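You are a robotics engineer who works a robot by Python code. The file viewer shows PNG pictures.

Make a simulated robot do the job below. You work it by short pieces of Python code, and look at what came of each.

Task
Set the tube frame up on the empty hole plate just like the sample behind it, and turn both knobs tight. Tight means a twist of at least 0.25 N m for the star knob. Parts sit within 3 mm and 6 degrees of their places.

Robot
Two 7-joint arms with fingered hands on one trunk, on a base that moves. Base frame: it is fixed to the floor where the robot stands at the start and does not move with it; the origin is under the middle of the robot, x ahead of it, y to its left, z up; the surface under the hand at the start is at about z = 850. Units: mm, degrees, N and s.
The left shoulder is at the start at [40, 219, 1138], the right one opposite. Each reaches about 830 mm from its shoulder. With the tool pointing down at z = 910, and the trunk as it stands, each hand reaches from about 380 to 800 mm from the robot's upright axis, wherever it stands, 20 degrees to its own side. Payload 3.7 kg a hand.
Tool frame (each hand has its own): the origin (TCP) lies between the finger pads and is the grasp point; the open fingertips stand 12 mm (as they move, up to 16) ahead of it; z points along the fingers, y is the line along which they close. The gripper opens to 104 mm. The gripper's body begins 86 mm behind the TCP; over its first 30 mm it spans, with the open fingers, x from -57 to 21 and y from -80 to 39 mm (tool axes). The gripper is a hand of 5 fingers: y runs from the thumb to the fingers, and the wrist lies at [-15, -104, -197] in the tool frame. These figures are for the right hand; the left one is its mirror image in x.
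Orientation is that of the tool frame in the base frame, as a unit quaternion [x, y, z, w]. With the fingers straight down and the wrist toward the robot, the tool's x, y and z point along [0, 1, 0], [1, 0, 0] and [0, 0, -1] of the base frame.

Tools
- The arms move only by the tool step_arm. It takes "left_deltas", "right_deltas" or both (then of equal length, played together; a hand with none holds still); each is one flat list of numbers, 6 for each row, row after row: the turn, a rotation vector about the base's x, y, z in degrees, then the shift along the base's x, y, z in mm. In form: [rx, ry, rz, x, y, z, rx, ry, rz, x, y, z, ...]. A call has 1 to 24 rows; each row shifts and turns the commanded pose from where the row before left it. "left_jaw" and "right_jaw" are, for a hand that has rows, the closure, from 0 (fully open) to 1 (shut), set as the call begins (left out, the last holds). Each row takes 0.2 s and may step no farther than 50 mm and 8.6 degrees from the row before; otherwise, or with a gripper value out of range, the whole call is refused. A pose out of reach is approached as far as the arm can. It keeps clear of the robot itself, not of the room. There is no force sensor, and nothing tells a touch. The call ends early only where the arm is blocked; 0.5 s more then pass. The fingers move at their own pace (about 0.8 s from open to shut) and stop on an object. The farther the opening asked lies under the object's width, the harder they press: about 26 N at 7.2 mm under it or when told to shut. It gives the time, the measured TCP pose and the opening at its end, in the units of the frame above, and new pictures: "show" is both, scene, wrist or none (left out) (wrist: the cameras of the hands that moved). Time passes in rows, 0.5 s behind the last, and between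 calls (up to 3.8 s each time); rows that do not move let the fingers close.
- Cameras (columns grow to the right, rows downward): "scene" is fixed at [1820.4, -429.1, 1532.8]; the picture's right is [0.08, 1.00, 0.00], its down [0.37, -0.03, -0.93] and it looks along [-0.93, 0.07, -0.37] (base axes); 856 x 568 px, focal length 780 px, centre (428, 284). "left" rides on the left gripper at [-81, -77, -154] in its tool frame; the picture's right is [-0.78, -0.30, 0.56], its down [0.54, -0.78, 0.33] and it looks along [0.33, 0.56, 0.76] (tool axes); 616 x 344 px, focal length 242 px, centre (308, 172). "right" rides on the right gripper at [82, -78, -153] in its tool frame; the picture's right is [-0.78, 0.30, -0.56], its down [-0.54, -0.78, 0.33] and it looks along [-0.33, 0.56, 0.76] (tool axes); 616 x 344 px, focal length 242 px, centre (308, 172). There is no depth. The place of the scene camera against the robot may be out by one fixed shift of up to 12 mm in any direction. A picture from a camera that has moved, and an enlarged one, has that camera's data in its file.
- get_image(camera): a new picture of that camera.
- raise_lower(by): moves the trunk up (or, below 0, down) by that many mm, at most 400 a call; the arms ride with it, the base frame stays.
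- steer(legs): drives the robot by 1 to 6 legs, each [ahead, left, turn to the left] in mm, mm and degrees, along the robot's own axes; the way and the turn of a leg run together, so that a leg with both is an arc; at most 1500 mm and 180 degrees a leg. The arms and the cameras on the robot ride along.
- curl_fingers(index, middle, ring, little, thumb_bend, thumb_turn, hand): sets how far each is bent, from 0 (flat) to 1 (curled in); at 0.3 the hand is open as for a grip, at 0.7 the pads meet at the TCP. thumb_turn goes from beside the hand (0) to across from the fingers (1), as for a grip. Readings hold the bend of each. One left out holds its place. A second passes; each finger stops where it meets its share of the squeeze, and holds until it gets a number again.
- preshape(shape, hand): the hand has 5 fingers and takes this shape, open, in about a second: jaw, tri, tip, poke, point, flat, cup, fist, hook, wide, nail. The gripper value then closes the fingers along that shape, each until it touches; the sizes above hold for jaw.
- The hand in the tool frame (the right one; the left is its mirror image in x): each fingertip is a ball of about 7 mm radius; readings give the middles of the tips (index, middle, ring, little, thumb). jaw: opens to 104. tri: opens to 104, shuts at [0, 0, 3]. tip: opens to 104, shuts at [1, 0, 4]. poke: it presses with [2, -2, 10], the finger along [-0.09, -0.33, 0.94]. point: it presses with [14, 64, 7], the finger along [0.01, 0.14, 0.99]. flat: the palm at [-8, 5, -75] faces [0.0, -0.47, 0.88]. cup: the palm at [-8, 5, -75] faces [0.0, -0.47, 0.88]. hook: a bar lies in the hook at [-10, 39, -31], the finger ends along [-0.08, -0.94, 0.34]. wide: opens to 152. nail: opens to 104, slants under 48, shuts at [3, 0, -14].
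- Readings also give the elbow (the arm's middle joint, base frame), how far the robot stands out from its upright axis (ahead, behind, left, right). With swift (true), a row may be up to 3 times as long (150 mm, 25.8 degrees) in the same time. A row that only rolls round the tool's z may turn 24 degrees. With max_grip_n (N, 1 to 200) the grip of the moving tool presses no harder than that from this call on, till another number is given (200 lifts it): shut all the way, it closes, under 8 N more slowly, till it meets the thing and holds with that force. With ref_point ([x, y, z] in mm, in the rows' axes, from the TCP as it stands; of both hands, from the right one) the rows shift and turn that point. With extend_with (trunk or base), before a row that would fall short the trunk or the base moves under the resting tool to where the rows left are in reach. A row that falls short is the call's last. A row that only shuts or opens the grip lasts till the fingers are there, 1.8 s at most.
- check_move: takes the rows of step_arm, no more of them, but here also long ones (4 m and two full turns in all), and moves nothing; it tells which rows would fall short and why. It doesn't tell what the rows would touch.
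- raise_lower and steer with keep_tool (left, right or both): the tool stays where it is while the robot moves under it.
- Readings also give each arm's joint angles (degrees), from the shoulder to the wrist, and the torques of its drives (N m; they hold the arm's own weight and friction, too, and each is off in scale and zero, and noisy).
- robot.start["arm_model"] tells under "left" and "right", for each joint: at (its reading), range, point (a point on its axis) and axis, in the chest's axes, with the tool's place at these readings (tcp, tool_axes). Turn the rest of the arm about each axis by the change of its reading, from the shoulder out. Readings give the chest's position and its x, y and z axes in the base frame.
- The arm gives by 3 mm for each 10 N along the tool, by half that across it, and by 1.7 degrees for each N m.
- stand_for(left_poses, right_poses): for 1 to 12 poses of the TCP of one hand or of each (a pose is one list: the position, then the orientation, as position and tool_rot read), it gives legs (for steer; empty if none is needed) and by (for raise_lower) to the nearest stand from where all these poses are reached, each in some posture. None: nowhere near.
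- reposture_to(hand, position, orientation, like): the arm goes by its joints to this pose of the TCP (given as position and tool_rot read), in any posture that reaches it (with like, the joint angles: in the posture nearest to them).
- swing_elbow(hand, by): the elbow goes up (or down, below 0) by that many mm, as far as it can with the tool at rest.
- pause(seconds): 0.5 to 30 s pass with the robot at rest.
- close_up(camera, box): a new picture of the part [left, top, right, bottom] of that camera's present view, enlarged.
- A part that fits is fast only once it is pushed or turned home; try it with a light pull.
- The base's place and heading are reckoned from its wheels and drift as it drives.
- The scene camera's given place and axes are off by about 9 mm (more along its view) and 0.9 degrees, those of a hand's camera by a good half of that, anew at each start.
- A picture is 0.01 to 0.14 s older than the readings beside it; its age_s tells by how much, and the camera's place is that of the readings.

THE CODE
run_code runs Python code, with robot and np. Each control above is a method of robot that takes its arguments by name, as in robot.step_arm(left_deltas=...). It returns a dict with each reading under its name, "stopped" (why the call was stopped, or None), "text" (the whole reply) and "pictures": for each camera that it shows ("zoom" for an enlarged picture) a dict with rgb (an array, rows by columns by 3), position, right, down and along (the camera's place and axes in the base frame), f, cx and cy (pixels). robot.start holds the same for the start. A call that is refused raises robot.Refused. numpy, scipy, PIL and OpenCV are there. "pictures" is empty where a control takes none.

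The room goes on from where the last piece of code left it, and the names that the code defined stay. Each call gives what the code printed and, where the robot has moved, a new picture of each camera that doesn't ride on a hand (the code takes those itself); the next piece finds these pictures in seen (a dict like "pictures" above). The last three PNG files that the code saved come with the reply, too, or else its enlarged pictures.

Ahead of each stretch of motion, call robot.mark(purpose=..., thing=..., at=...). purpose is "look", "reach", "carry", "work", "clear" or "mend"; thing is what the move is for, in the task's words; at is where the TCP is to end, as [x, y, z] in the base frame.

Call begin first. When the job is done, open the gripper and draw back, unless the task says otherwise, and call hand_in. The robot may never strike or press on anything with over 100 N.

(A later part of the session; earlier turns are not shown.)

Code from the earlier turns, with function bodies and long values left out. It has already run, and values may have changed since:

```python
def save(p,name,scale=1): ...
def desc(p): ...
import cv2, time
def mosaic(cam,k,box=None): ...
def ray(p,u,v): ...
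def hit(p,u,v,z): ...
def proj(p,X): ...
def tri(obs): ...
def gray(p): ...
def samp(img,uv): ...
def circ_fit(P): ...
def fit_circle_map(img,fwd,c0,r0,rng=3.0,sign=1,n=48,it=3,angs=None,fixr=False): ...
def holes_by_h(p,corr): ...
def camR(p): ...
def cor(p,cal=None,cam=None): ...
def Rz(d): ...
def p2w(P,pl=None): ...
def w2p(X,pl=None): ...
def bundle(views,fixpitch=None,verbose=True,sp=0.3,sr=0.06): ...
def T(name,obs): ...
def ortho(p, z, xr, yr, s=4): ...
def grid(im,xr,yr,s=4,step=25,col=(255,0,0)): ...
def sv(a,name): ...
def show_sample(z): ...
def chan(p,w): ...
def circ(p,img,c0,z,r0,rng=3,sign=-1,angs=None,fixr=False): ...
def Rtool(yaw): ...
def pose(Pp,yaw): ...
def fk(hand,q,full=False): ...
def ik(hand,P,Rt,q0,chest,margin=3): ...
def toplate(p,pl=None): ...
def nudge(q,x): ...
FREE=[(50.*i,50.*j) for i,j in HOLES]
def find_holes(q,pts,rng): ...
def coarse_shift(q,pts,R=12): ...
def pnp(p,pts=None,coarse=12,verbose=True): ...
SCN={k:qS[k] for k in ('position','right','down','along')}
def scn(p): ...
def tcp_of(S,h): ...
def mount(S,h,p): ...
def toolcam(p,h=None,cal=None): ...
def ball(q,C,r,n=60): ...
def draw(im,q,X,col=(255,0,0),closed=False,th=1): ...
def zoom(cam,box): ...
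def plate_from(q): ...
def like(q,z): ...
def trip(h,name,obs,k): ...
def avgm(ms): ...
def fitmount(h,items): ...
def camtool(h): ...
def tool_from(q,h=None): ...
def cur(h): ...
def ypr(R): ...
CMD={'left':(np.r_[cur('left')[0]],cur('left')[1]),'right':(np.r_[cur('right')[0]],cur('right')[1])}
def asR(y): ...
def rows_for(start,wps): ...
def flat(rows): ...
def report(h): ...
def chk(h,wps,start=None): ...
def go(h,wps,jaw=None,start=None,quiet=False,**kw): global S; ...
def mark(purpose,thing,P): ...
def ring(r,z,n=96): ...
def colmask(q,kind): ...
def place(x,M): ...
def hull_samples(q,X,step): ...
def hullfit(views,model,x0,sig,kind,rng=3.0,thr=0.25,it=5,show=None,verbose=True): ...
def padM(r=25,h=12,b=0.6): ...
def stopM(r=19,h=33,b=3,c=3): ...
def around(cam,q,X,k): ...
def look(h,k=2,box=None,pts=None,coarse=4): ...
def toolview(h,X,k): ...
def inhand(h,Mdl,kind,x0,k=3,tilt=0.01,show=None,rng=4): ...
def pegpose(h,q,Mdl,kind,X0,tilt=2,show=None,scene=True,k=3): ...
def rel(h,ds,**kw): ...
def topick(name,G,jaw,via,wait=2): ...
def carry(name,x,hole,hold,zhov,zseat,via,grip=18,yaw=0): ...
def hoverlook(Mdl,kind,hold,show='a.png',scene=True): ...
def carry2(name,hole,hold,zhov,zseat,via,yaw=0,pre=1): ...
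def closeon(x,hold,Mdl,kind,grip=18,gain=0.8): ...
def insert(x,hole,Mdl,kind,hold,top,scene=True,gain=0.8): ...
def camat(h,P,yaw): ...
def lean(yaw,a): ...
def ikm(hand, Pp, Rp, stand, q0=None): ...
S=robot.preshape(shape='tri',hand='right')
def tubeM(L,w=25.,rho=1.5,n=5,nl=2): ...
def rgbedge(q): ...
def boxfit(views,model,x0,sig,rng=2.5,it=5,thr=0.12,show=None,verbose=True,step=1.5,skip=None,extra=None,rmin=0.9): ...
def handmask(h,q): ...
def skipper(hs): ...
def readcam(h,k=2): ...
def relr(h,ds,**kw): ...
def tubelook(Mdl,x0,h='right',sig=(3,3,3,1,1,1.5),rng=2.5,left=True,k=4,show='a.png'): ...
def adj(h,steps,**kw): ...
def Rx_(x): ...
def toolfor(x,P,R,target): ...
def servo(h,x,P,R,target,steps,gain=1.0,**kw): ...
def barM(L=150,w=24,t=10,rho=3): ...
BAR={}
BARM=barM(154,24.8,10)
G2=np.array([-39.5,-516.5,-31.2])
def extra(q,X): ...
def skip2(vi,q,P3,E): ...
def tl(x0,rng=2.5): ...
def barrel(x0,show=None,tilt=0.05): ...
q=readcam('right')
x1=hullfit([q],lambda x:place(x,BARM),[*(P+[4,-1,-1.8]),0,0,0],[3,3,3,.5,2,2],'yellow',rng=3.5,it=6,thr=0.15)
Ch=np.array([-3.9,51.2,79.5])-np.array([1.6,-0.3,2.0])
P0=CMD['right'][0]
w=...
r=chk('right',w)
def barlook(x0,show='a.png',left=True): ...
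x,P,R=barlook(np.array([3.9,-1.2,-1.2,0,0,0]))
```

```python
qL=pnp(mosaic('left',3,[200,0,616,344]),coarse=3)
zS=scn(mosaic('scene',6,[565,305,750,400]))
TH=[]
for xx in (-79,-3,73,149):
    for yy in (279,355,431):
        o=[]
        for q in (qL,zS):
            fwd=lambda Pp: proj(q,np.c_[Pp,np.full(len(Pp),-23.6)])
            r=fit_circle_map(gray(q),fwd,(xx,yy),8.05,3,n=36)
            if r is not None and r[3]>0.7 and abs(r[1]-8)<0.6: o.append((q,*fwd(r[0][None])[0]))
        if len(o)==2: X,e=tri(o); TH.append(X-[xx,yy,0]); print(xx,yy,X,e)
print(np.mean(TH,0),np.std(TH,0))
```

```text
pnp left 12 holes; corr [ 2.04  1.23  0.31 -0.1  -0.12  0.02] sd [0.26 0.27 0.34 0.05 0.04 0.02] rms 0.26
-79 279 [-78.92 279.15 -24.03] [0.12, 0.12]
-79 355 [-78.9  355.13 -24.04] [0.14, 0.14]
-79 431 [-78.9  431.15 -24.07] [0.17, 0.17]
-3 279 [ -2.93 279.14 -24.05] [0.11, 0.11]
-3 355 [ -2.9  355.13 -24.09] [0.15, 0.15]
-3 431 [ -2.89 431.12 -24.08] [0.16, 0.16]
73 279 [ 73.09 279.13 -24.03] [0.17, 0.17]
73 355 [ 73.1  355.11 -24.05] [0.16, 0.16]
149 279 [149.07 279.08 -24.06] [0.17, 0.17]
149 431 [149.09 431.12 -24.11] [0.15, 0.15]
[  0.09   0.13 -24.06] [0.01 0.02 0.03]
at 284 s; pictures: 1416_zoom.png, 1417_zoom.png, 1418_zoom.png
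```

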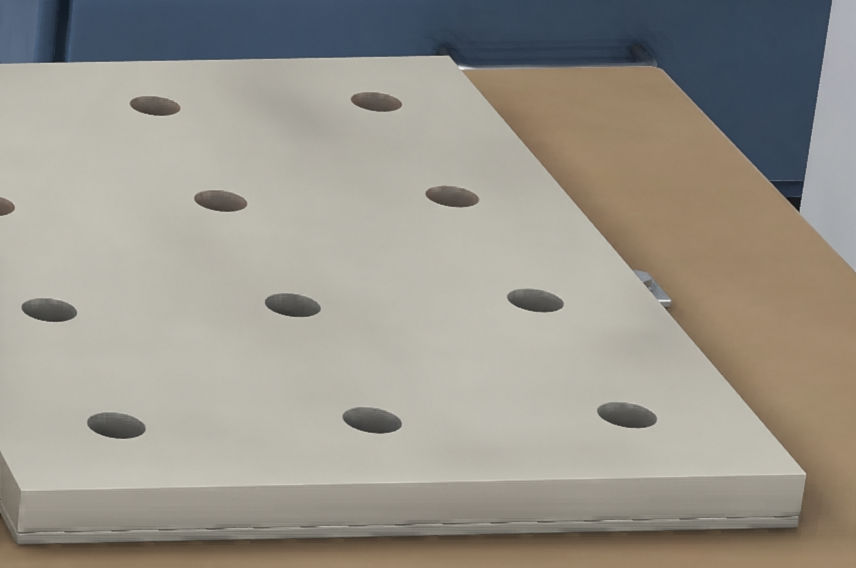

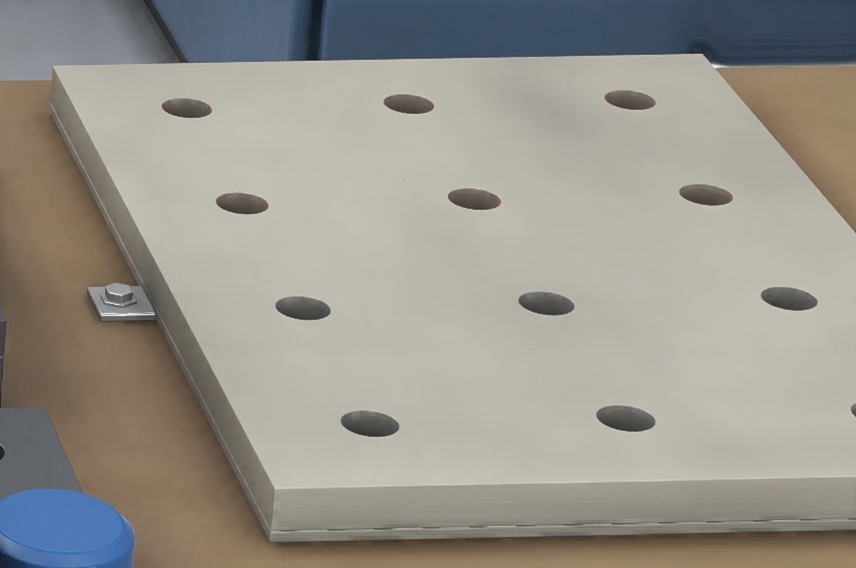

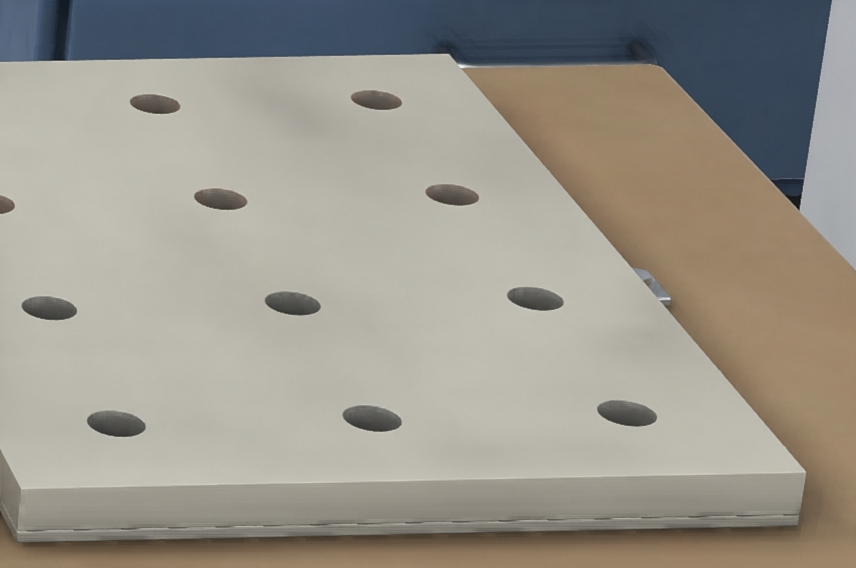

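```python
TRAY=[(xx+0.05,yy+0.1,-24.0) for xx in (-79,-3,73,149) for yy in (279,355,431)]
def find_holes(q,pts,rng):
    g=gray(q); out=[]
    for c in list(pts)+TRAY:
        z=c[2] if len(c)>2 else 0.
        fwd=lambda P: proj(q,np.c_[P,np.full(len(P),z)])
        if (np.array([c[0],c[1],z])-q['position'])@q['along']<30: continue
        r=fit_circle_map(g,fwd,c[:2],8.05,rng,n=36)
        if r is None: continue
        if r[3]>0.75 and abs(r[1]-8.05)<0.45 and r[4]>0.25: out.append((np.array([c[0],c[1],z]),fwd(r[0][None])[0],r))
    return out
USED=[(x_,y_) for x_ in (-50,50) for y_ in (-100,0,100)]+[(x_,y_) for x_ in (-100,100) for y_ in (-50,50)]+[(0,150),(0,-150)]
FREE=[h for h in FREE if (int(h[0]),int(h[1])) not in USED]
def barlook(x0,show='a.png',left=True,dims=None):
    q,P,R=look('right',3,[0,0,480,344])
    x0=np.r_[P+x0[:3],x0[3:]]
    zs=around('scene',SCN,x0[:3],6); vs=[q,zs]
    if left: vs.append(pnp(mosaic('left',3,[200,0,616,344]),coarse=3,verbose=False))
    if dims is None: x=boxfit(vs,lambda x:place(x,BARM),x0,[3,3,3,2,2,2],rng=3,it=6,thr=0.25,show=show,skip=skipper(['right']))
    else: x=boxfit(vs,lambda x:place(x,barM(*x[6:9])),np.r_[x0,dims],[3,3,3,2,2,2,2,1,1],rng=3,it=6,thr=0.25,show=show,skip=skipper(['right']))
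    Rb=Rx_(x); o=[]
    for z in (around('right',q,x[:3],6),zs):
        fwd=lambda Pp: proj(z,np.c_[Pp,np.zeros(len(Pp))]@Rb.T+x[:3])
        r=fit_circle_map(gray(z),fwd,[0,0],5.45,2.0); print('hole in the bar model',r[0],round(r[1],2),r[3]); o.append((z,*fwd(r[0][None])[0]))
    save(o[0][0],'b.png'); print('hole top',tri(o),'from hand',x[:3]-P)
    return x,P,R,vs
x,P,R,vs=barlook(np.array([4.6,-0.9,-1.4,2,2.5,2]),dims=[154,24.6,10])
z=around('left',vs[2],(0,50,65),6); im=np.ascontiguousarray(z['rgb']).copy(); draw(im,z,ring(4.3,62.8)+[0,50,0],closed=True); draw(im,z,ring(5,0)+[0,50,0],closed=True); sv(cv2.resize(im,None,fx=2,fy=2),'c.png')
```

```text
pnp right 9 holes; corr [ 4.89 -2.    0.53 -0.1  -0.04  0.08] sd [0.26 0.13 0.25 0.04 0.06 0.01] rms 0.22
tool by holes [-3.45 49.32 80.25] [88.97 -0.03  0.3 ]
fit [  1.06  48.76  78.98   0.54   2.58   2.28 153.47  23.75  10.29] sd [0.12 0.11 0.16 0.96 0.09 0.06 0.29 0.16 0.3 ] [(59, 132), (72, 132), (88, 132)]
hole in the bar model [-0.07 -0.21] 5.52 1.0
hole in the bar model [0.58 0.3 ] 5.41 0.9583333333333334
hole top (array([ 1.19, 48.92, 78.69]), [0.23, 0.23]) from hand [ 4.52 -0.56 -1.28]
at 284 s; pictures: a.png, b.png, c.png
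```

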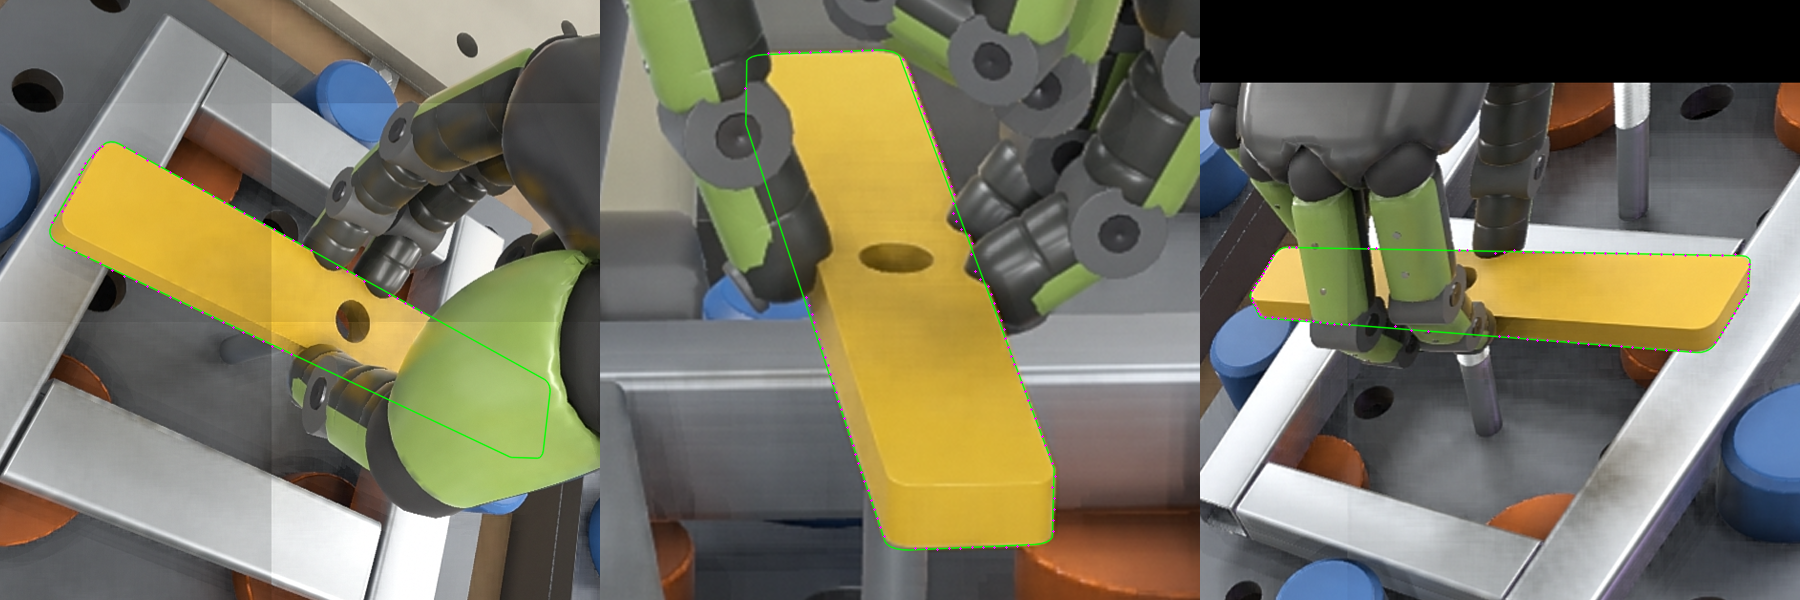

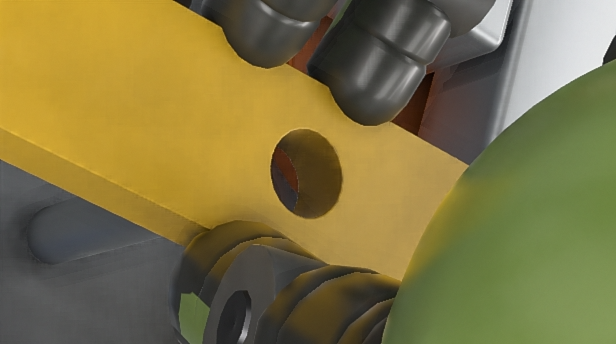

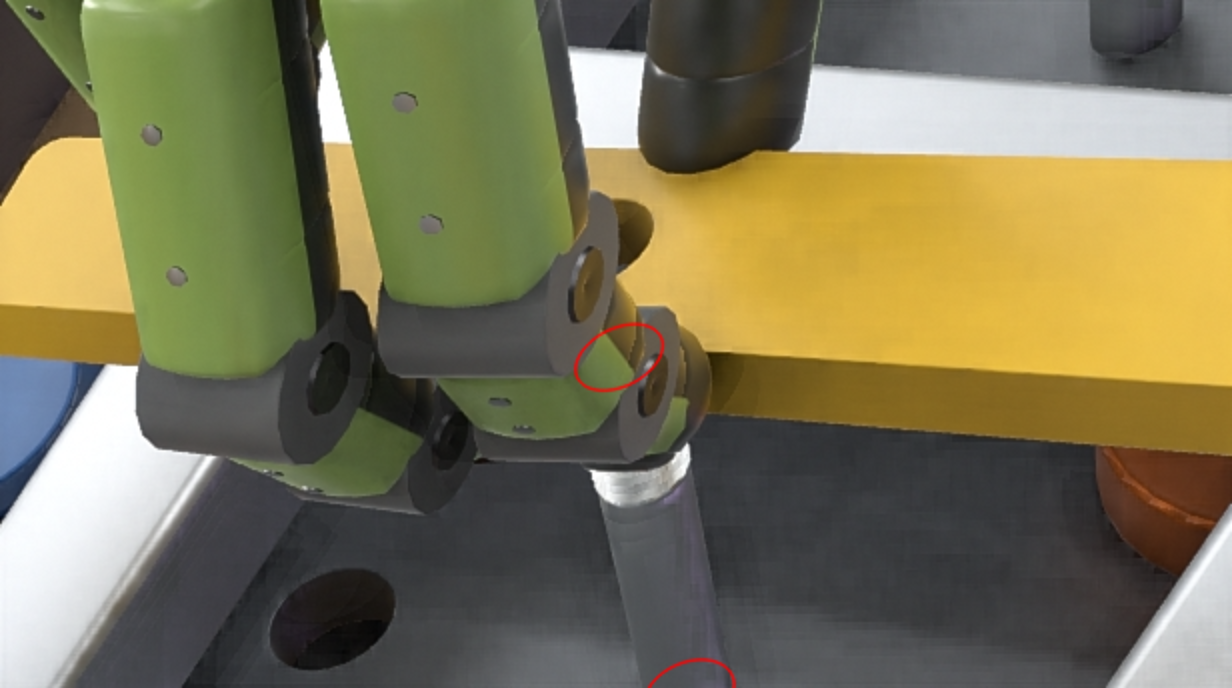

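```python
BARM=barM(153.5,23.8,10.2)
x=x[:6].copy(); x[:3]=[1.1,48.85,78.85]
servo('right',x,P,R,[0,50,74.6,0,0,0],[(1.5,3),(0,2)])
x,P,R,vs=barlook(np.array([4.5,-0.6,-1.3,0,0,0]))
```

```text
correct [-1.14  1.35 -4.46] [-0.6  -2.57 -2.28]
right t 284.8 at [-8.14 51.61 76.9 ] [86.56 -0.38 -2.17] cmd [-6.64 52.85 73.04] [86.72 -0.65 -2.56] gap 16.1 stopped None
   q [92.1, 18.1, -88.4, 92.3, 97.4, -55.5, -12.8] tq [24.36, 1.76, 5.16, -0.44, 0.19, 0.98, 0.0] chest z 1144.2
   tips [[8.8, 14.7, 4.2], [-7.6, 14.9, 3.7], [-25.5, -4.1, -65.4], [-37.3, -6.6, -70.0], [0.6, -18.7, 2.9]]
pnp right 11 holes; corr [ 3.75 -0.28  0.34 -0.15  0.01  0.09] sd [0.2  0.12 0.22 0.03 0.05 0.01] rms 0.3
tool by holes [-5.08 50.61 76.26] [86.6  -0.39 -2.19]
fit [-1.31 49.57 74.89 -0.38  0.52 -2.23] sd [0.09 0.09 0.08 0.73 0.08 0.06] [(59, 132), (102, 132), (80, 132)]
hole in the bar model [-0.   -0.26] 5.55 1.0
hole in the bar model [0.68 0.01] 5.44 0.9791666666666666
hole top (array([-1.15, 49.52, 74.63]), [0.11, 0.11]) from hand [ 3.78 -1.04 -1.37]
at 285 s; pictures: scene, a.png, b.png
```

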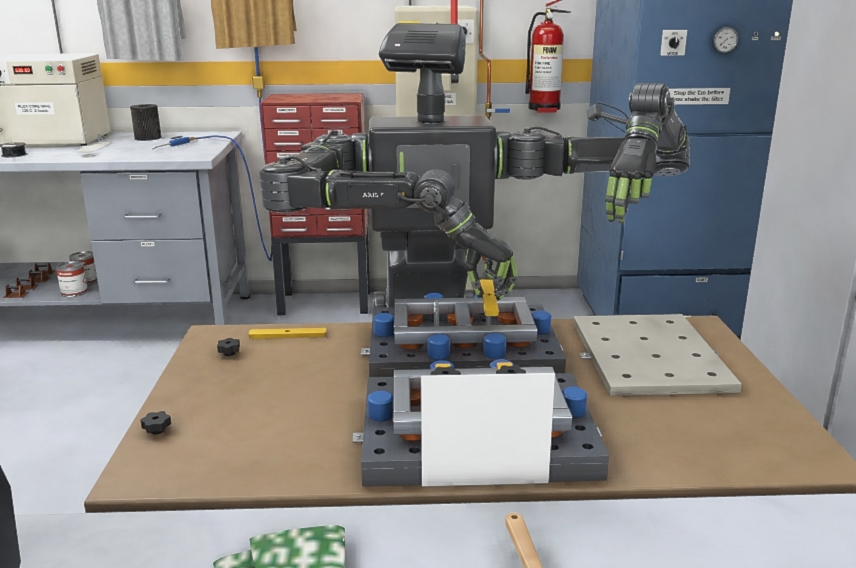

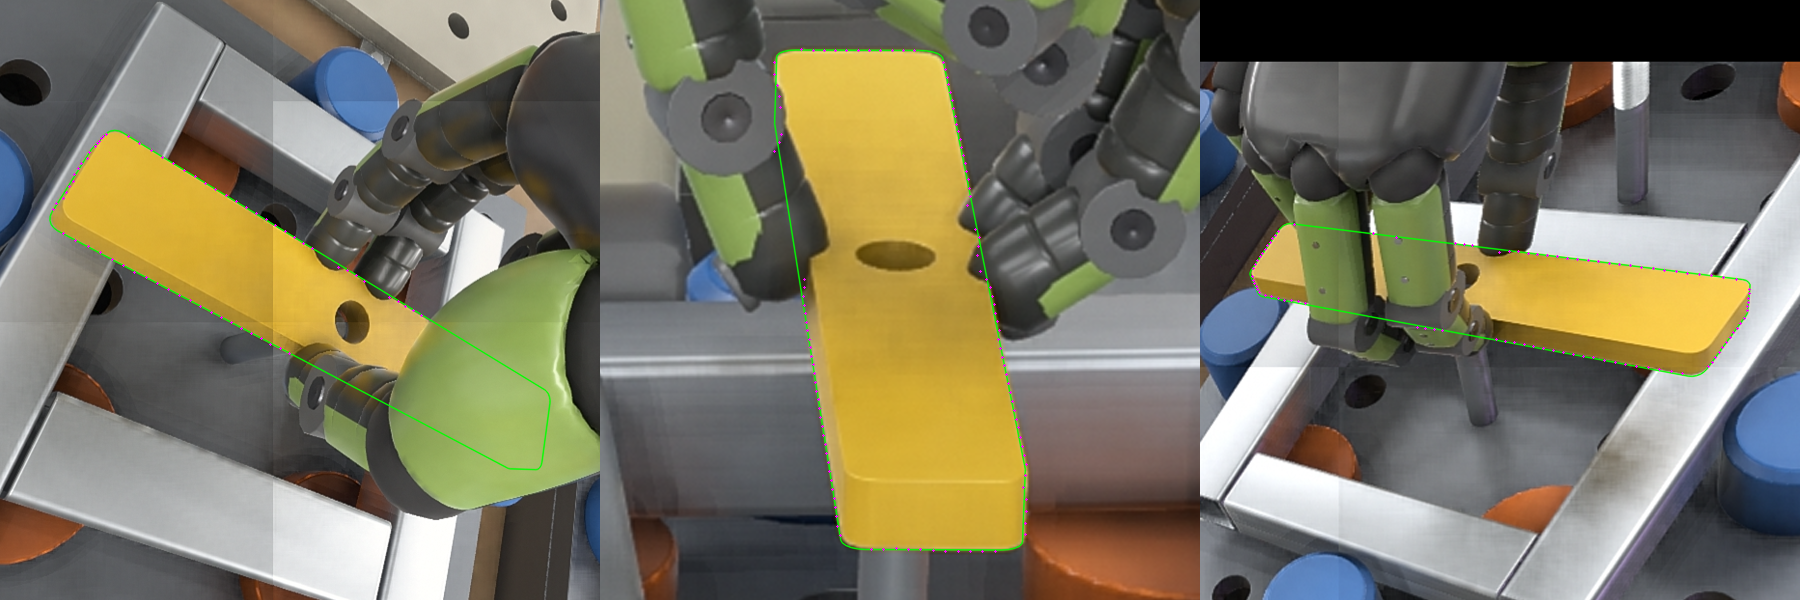

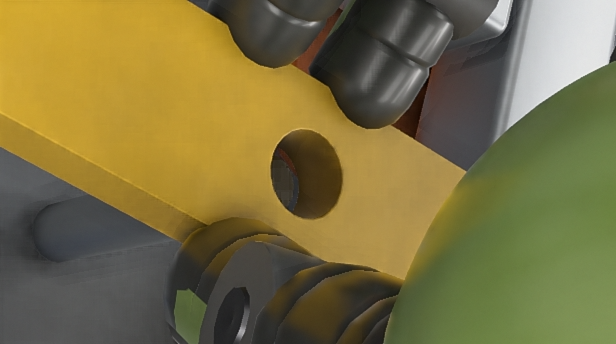

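```python
adj('right',[((1.1,0.35,-0.5),(0,-0.3,1.2),3),((1.1,0.35,-7),(0,-0.3,1.2),2.2)])
x,P,R,vs=barlook(np.array([4.0,-0.9,-1.3,0,0,-0.5]))
```

```text
right t 286.2 at [-6.42 50.75 69.2 ] [88.05 -0.24 -2.52] cmd [-5.54 53.2  66.04] [87.92 -0.59 -2.87] gap 16.0 stopped None
   q [91.1, 17.8, -88.6, 91.5, 97.5, -55.3, -15.2] tq [24.17, 1.6, 5.4, -0.28, 0.17, 0.9, -0.05] chest z 1145.2
   tips [[8.8, 14.7, 4.2], [-7.6, 14.9, 3.7], [-25.5, -4.1, -65.4], [-37.3, -6.6, -70.0], [0.8, -18.4, 3.3]]
pnp right 10 holes; corr [ 3.69 -1.85 -1.05 -0.1  -0.04  0.13] sd [0.16 0.12 0.22 0.03 0.04 0.01] rms 0.25
tool by holes [-3.31 50.67 69.01] [87.92 -0.43 -2.44]
fit [ 0.27 49.74 67.67 -1.4   0.62 -1.46] sd [0.09 0.09 0.08 0.8  0.08 0.06] [(60, 132), (92, 132), (76, 132)]
hole in the bar model [ 0.02 -0.32] 5.55 0.8333333333333334
hole in the bar model [0.5  0.07] 5.44 0.9791666666666666
hole top (array([ 0.44, 49.69, 67.46]), [0.16, 0.16]) from hand [ 3.58 -0.93 -1.34]
at 286 s; pictures: scene, a.png, b.png
```

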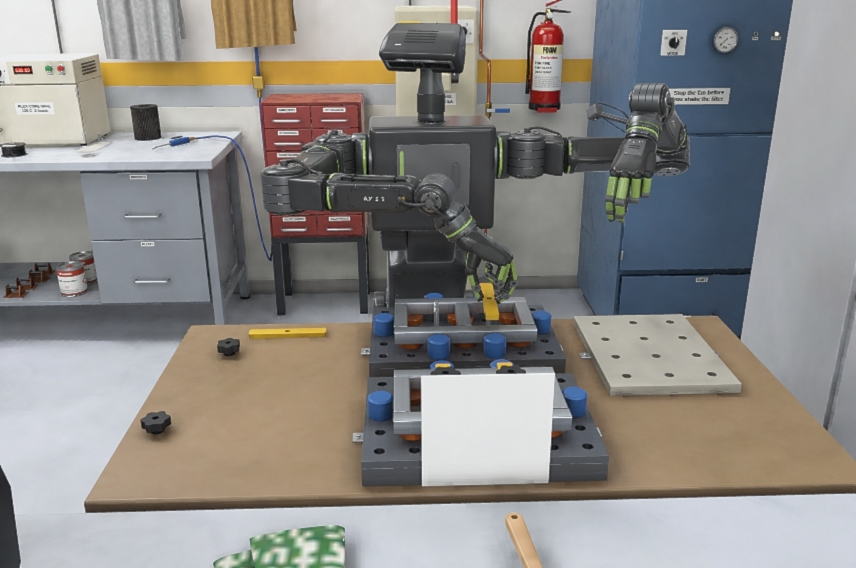

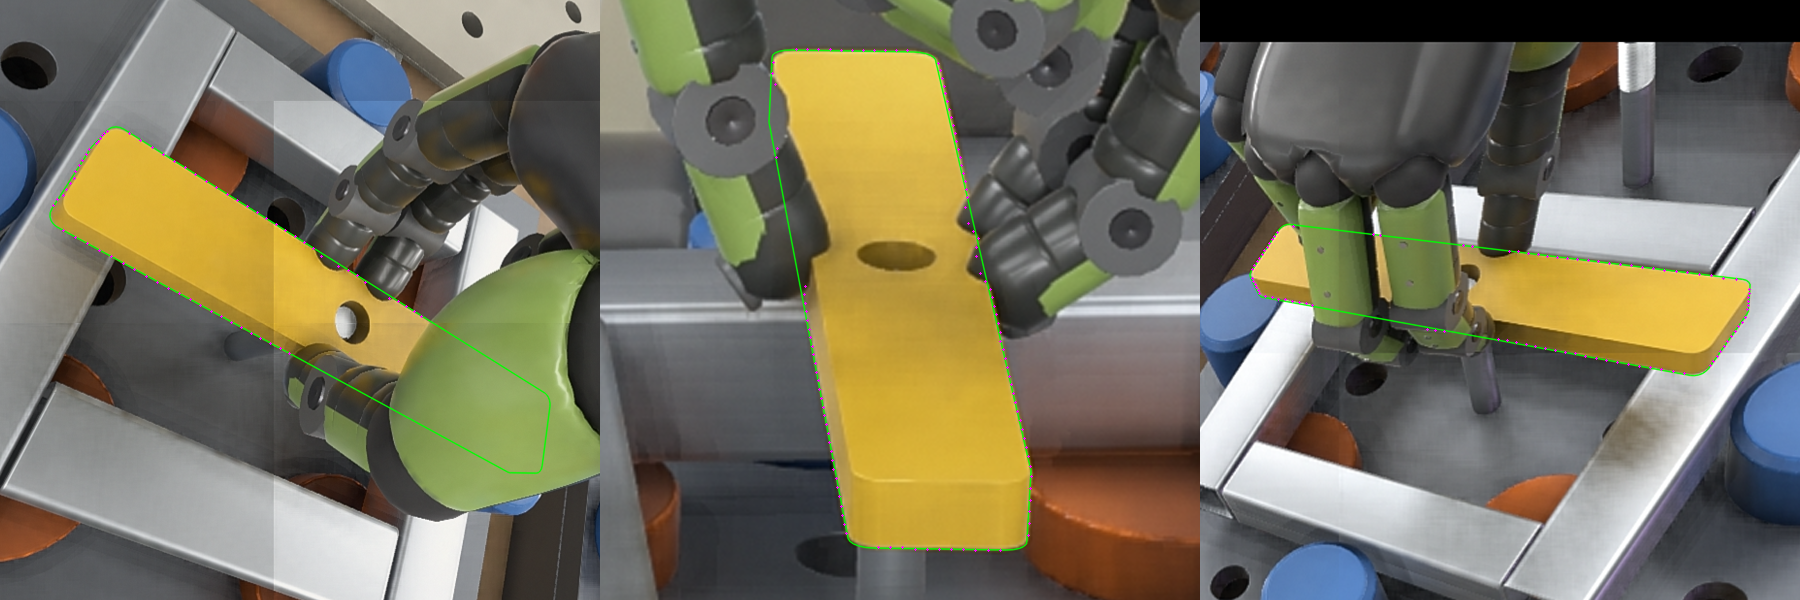

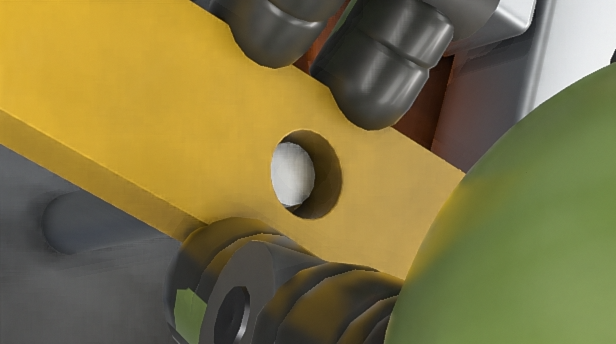

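```python
import inspect
mark('carry','clamp bar',[-3.5,50.9,48.5])
adj('right',[((-0.2,0.2,-16),(0,-0.4,1.3),4),((-0.2,0.2,-20.8),(0,-0.4,1.3),2.4)])
x,P,R,vs=barlook(np.array([3.6,-0.9,-1.3,0,0,0]))
```

```text
right t 287.9 at [-6.13 51.16 48.3 ] [89.31 -0.55 -3.21] cmd [-5.74 53.4  45.24] [89.22 -0.52 -3.29] gap 16.0 stopped None
   q [90.2, 17.6, -90.6, 91.2, 97.2, -53.3, -17.4] tq [22.79, 1.13, 4.84, -0.68, 0.05, 0.88, -0.11] chest z 1141.2
   tips [[8.8, 14.7, 4.2], [-7.6, 14.9, 3.7], [-25.5, -4.1, -65.4], [-37.3, -6.6, -70.0], [0.8, -18.4, 3.3]]
pnp right 9 holes; corr [ 3.34 -0.57 -1.09 -0.1   0.04  0.03] sd [0.19 0.1  0.19 0.03 0.05 0.01] rms 0.32
tool by holes [-2.84 51.19 48.76] [89.41 -0.57 -3.18]
fit [ 0.81 50.16 47.57 -1.02  0.01 -0.16] sd [0.09 0.1  0.08 0.88 0.08 0.06] [(62, 132), (101, 132), (83, 132)]
hole in the bar model [-0.87 -0.51] 5.63 0.5625
hole in the bar model [ 0.57 -0.03] 5.73 0.6458333333333334
hole top (array([ 0.29, 50.08, 47.03]), [0.19, 0.19]) from hand [ 3.65 -1.03 -1.19]
at 288 s; pictures: scene, a.png, b.png
```

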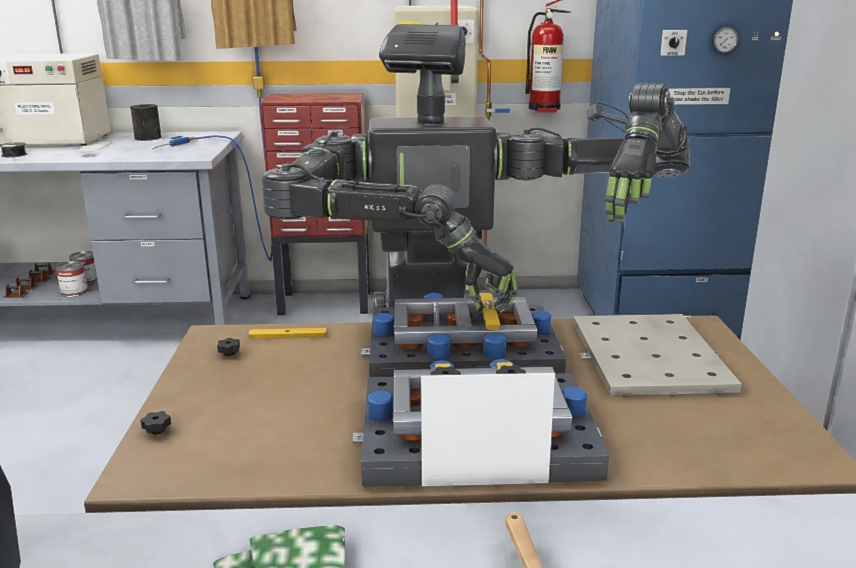

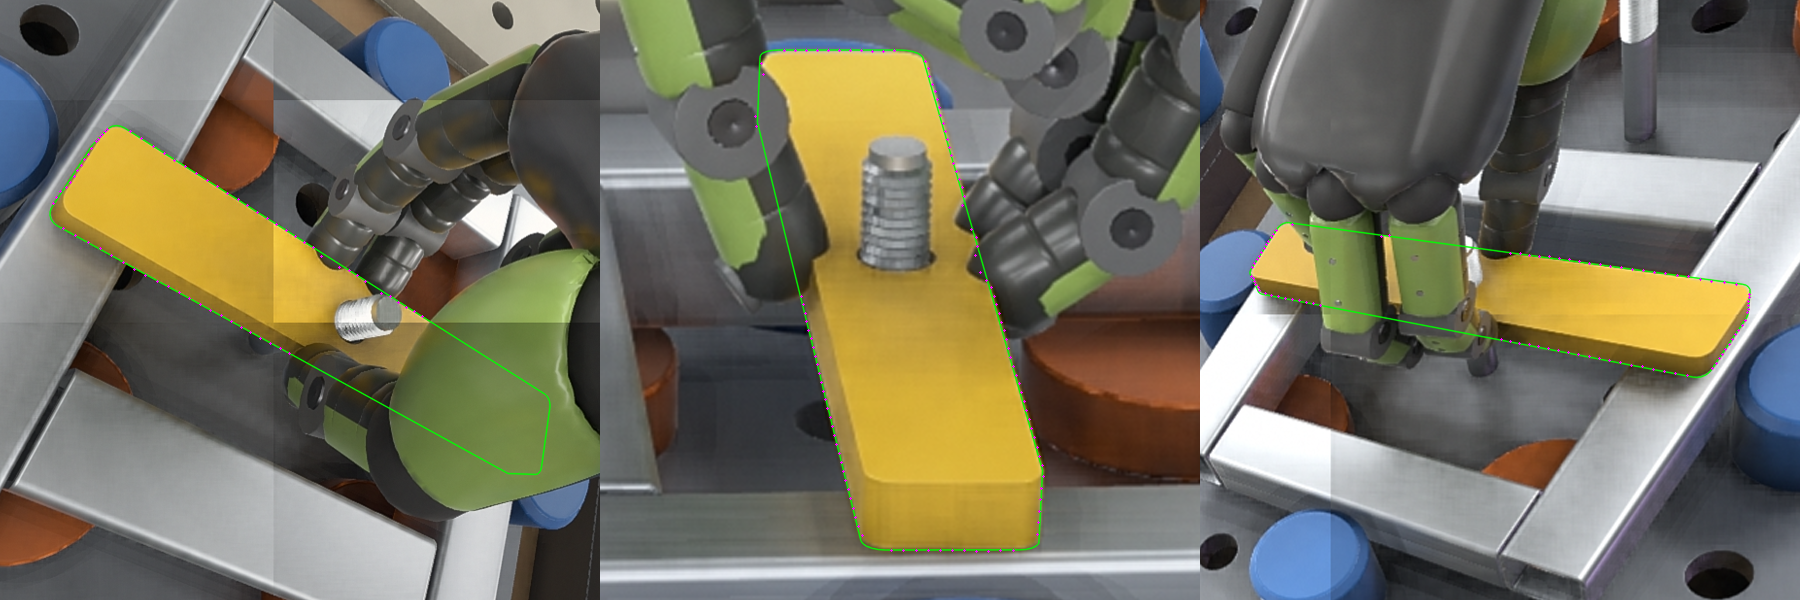

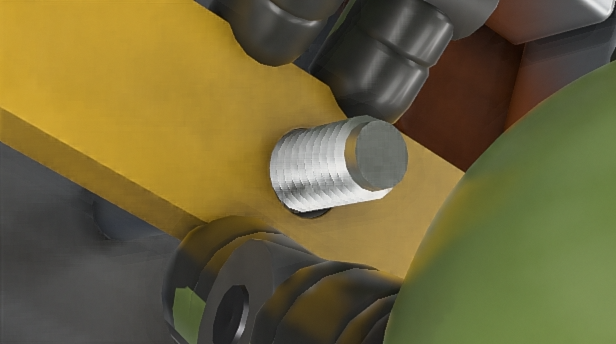

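```python
print(BAR)
P0=CMD['right'][0]
wp=[(P0+[0,0,25],None,12.5),((-6,45,125),lean(85,0),30),((-50,-150,130),45,45),((-84,-320,70),5,45),((-90,-347,15),0.5,30),((-90,-347,-34),0.5,25)]
chk('right',wp)
for P_,y_ in [((-90,-347,15),0.5),((-90,-347,-34),0.5)]:
    print(ikm('right',P_,y_,(-454,-47,1145,1.8),np.array(S['right_joint angles'])))
zs=around('scene',SCN,[-86,-347,-32],6)
xb=boxfit([zs],lambda x:place(x,BARM),np.array([-86,-347,-31.9,0,0,90.5]),[3,3,0.05,0.05,0.05,2],rng=3,it=6,thr=0.25,show='a.png')
```

```text
{'b1': array([ -86.03, -346.98,  -31.92,   -0.  ,   -0.  ,   90.54,  153.93,   24.8 ,    9.94]), 'b2': array([ -35.87, -516.53,  -32.03,    0.  ,    0.  ,   -0.69,  151.22,   24.1 ,   11.42])}
19 rows: every row is in reach
right fingertips at the last pose, as now bent (base frame): [[368.0, -624.0, 857.0], [368.0, -641.0, 857.0], [349.0, -658.0, 927.0], [346.0, -670.0, 931.0], [335.0, -632.0, 858.0]]
(array([ 83.85,  91.66, -94.91, 141.41,  49.31, -62.01,  61.67]), np.float64(0.004479888727375726), np.float64(2.5876444722318297), 4)
(array([ 76.56,  89.15, -99.84, 138.73,  36.69, -56.33,  68.44]), np.float64(0.003618535445250577), np.float64(5.267924124880892), 4)
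fit [ -86.21 -347.32  -31.9     0.     -0.01   90.58] sd [0.17 0.1  0.05 0.05 0.05 0.2 ] [(132, 132)]
at 288 s; pictures: scene, a.png
```

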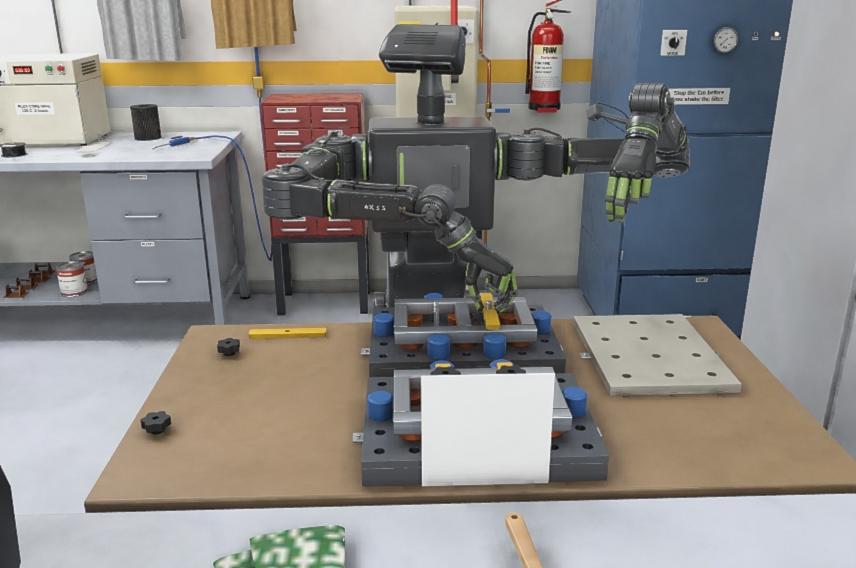

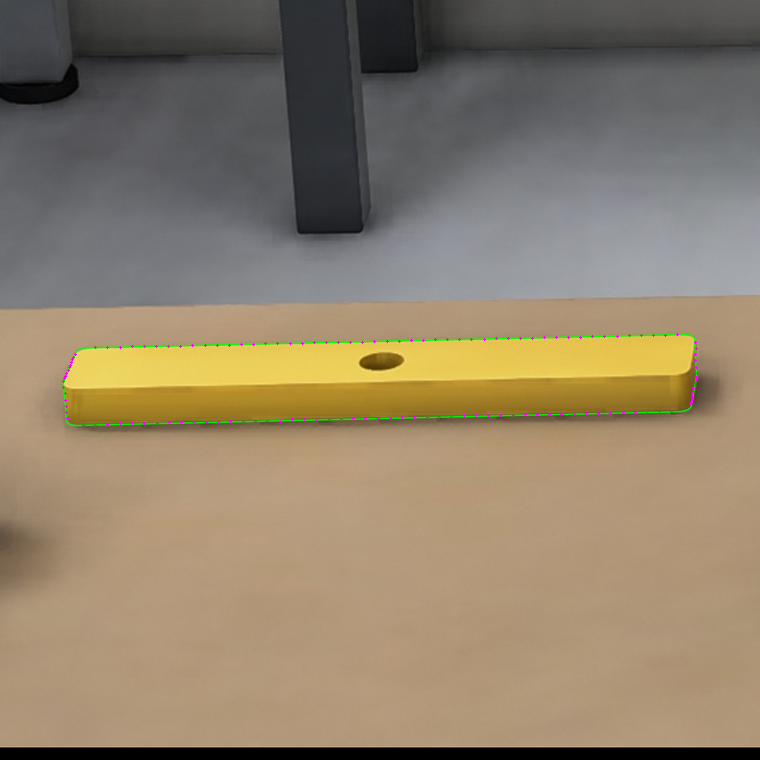

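```python
P0=CMD['right'][0]
mark('clear','clamp bar',[-5,52,95])
go('right',['w','w',(P0+[0,0,12],None,12),(P0+[0,0,50],None,20)],jaw=0.66,quiet=True)
mark('reach','clamp bar',[-85.5,-347,-5])
go('right',[((-10,25,125),Rtool(82),45),((-45,-150,125),42,45),((-80,-310,65),6,45),((-86.5,-346,18),0.5,35),((-86.5,-346,-6),0.5,24)])
q=readcam('right',2); save(q,'a.png')
zs=around('scene',SCN,[-86,-347,-20],6); save(zs,'b.png')
zs1=around('scene',SCN,[0,50,47],6); save(zs1,'c.png')
```

```text
right t 294.1 at [ -86.52 -346.37   -3.6 ] [0.36 0.16 0.  ] cmd [ -86.5 -346.    -6. ] [0.5 0.  0. ] gap 36.4 stopped None
   q [88.3, 90.4, -103.3, 140.4, 45.2, -60.3, 63.9] tq [6.89, 1.65, 3.5, 0.64, -0.56, 0.46, -0.01] chest z 1145.8
   tips [[9.4, 25.1, 3.8], [-7.4, 25.2, 3.6], [-25.3, -7.0, -54.6], [-35.8, -8.1, -62.0], [-0.5, -26.5, 2.9]]
at 294 s; pictures: scene, a.png, b.png, c.png
```

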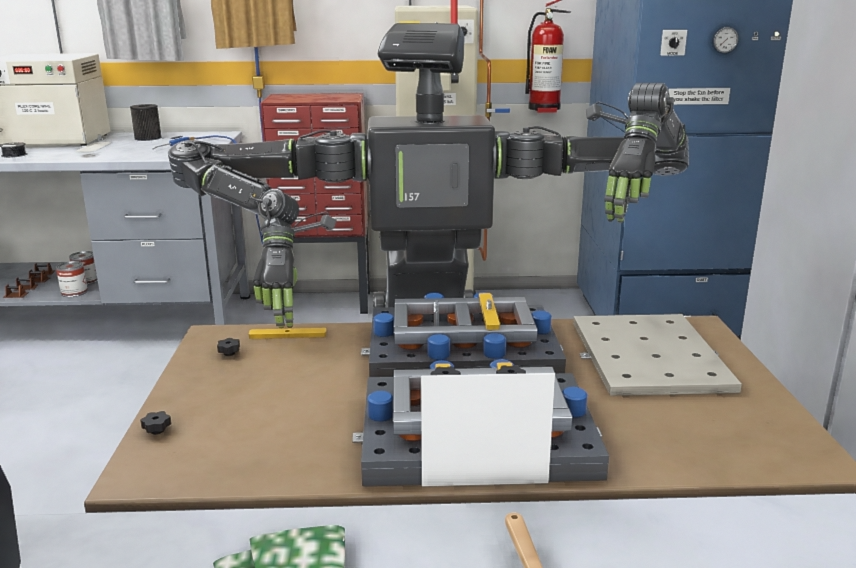

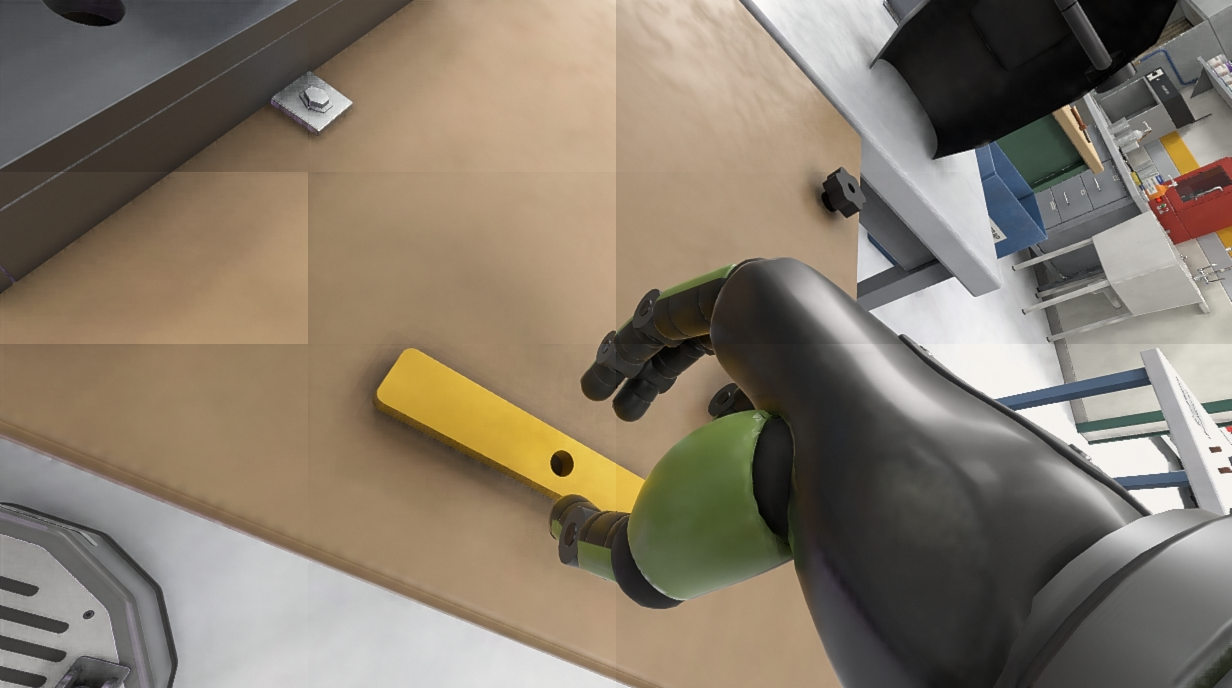

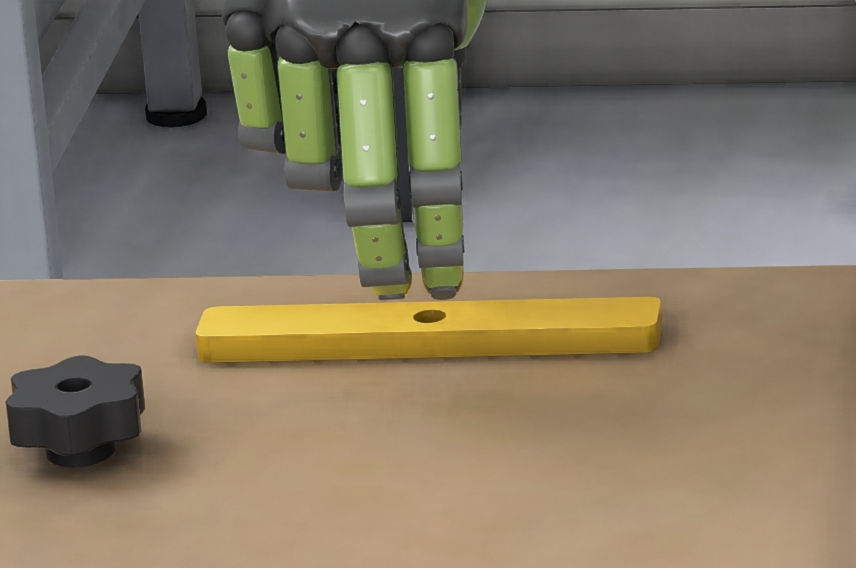

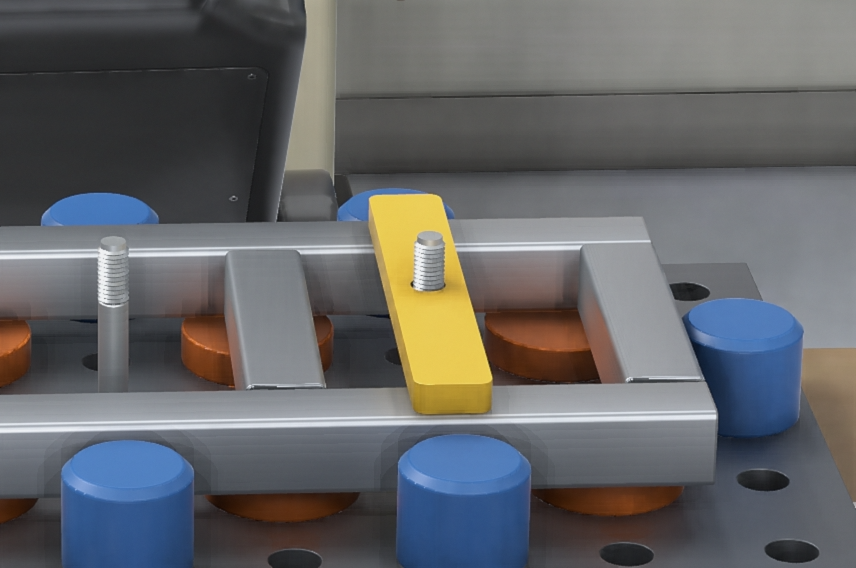

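```python
q3=toplate(cor(mosaic('right',3,[100,100,420,344])))
xh=boxfit([q3],lambda x:place(x,BARM),np.array([-86,-347,-31.9,0,0,90.5]),[5,5,3,0.2,0.2,2],rng=5,it=7,thr=0.25,show='a.png',skip=skipper(['right']))
z=around('right',q3,xh[:3],6); Rb=Rx_(xh)
fwd=lambda Pp: proj(z,np.c_[Pp,np.zeros(len(Pp))]@Rb.T+xh[:3])
r=fit_circle_map(gray(z),fwd,[0,0],5.45,3.0); print(r)
uv=fwd(r[0][None])[0]
for zz in (-33,-32,-31,-30,-29): print(zz,hit(z,*uv,zz))
P,R=cur('right'); print(P,ypr(R)); Pt,Rt=tool_from(q3,'right'); print(Pt,ypr(Rt))
# fingertips as seen from the scene camera
zs=around('scene',SCN,[-86,-347,-20],6)
tips=np.array(S['right_fingertips'])@R.T+P
im=np.ascontiguousarray(zs['rgb'].astype(np.uint8))
for t in tips[[0,1,4]]:
    u=proj(zs,t); rr=7*zs['f']/np.linalg.norm(t-zs['position']); cv2.circle(im,(int(u[0]),int(u[1])),int(rr),(255,0,0),1)
sv(cv2.resize(im[150:400,250:600],None,fx=3,fy=3,interpolation=cv2.INTER_CUBIC),'b.png')
```

```text
fit [ -86.88 -346.7   -30.94    0.      0.     90.5 ] sd [0.35 0.13 0.91 0.2  0.2  0.15] [(82, 132)]
(array([-0.46,  0.08]), np.float64(5.5449986154141975), 0.00791230758029604, 1.0, 10.628434584584703)
-33 [ -86.2  -348.02  -33.  ]
-32 [ -86.56 -347.6   -32.  ]
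-31 [ -86.93 -347.18  -31.  ]
-30 [ -87.3  -346.76  -30.  ]
-29 [ -87.67 -346.35  -29.  ]
[ -86.52 -346.37   -3.6 ] [0.36 0.16 0.  ]
[ -86.59 -346.81   -1.15] [ 0.46  0.18 -0.02]
at 294 s; pictures: a.png, b.png
```

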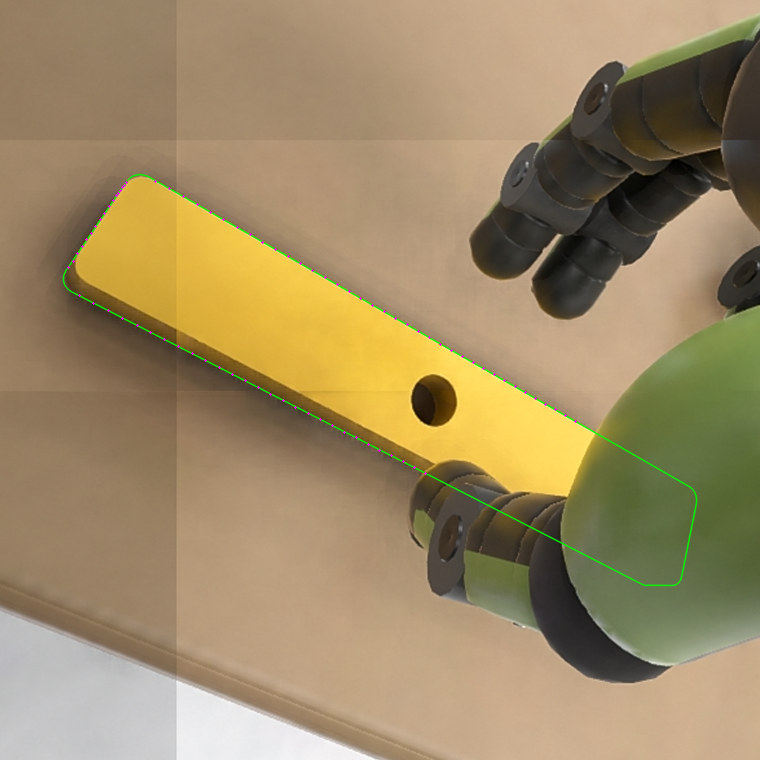

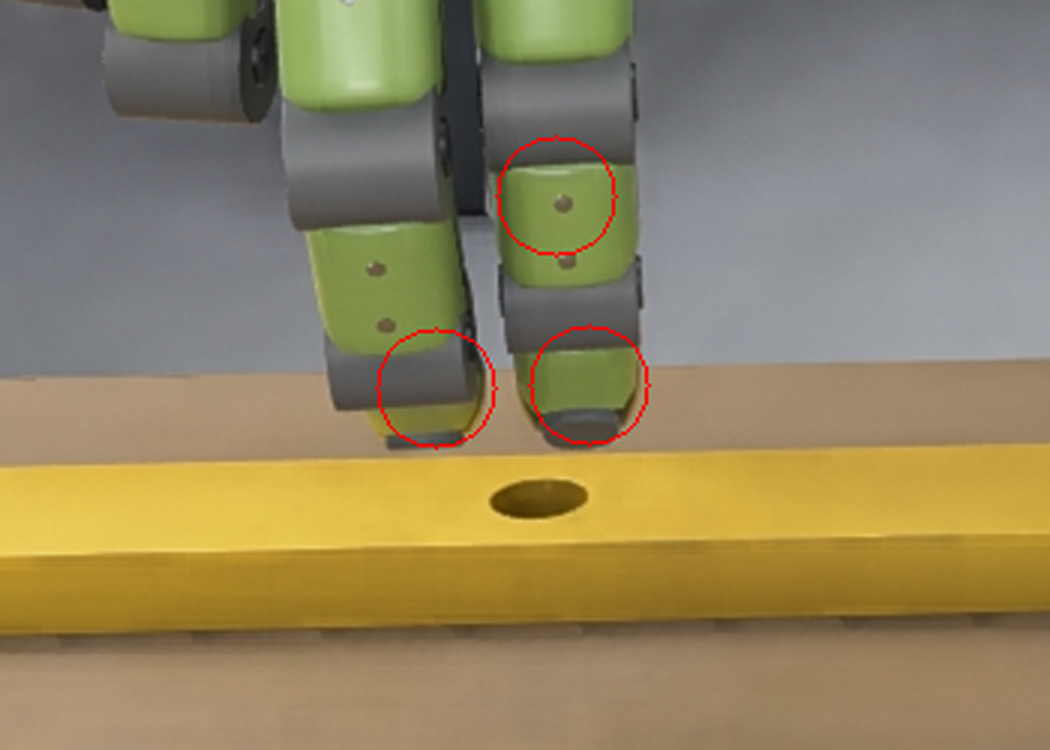

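```python
mark('reach','clamp bar',[-86.2,-346.8,-31])
go('right',[((-86.2,-346.5,-28),0.6,11),((-86.2,-346.5,-34.3),0.6,3.2)])
go('right',['w','w','w','w','w'],jaw=1.0)
save(around('scene',SCN,[-86,-347,-20],6),'b.png'); save(readcam('right',2),'a.png')
```

```text
right t 295.6 at [ -87.38 -348.19  -30.3 ] [0.36 0.16 0.  ] cmd [ -86.2 -346.5  -34.3] [0.6 0.  0. ] gap 36.8 stopped None
   q [85.3, 89.5, -105.3, 139.0, 40.2, -57.5, 66.4] tq [8.06, 2.37, 3.49, 1.79, -0.45, 0.3, -0.09] chest z 1136.7
   tips [[9.4, 25.1, 3.8], [-7.4, 25.2, 3.6], [-25.3, -7.0, -54.6], [-35.8, -8.1, -62.0], [-0.5, -26.5, 2.9]]
right t 297.3 at [ -87.67 -348.4   -30.6 ] [0.36 0.16 0.  ] cmd [ -86.2 -346.5  -34.3] [0.6 0.  0. ] gap 16.5 stopped None
   q [85.3, 89.6, -105.3, 139.0, 40.2, -57.5, 66.4] tq [7.35, 2.22, 3.34, 1.43, -0.69, 0.46, -0.03] chest z 1136.6
   tips [[9.1, 13.5, 4.0], [-7.7, 13.8, 4.2], [-25.4, -7.0, -60.4], [-36.5, -7.8, -65.1], [0.1, -18.3, 3.2]]
at 297 s; pictures: scene, b.png, a.png
```

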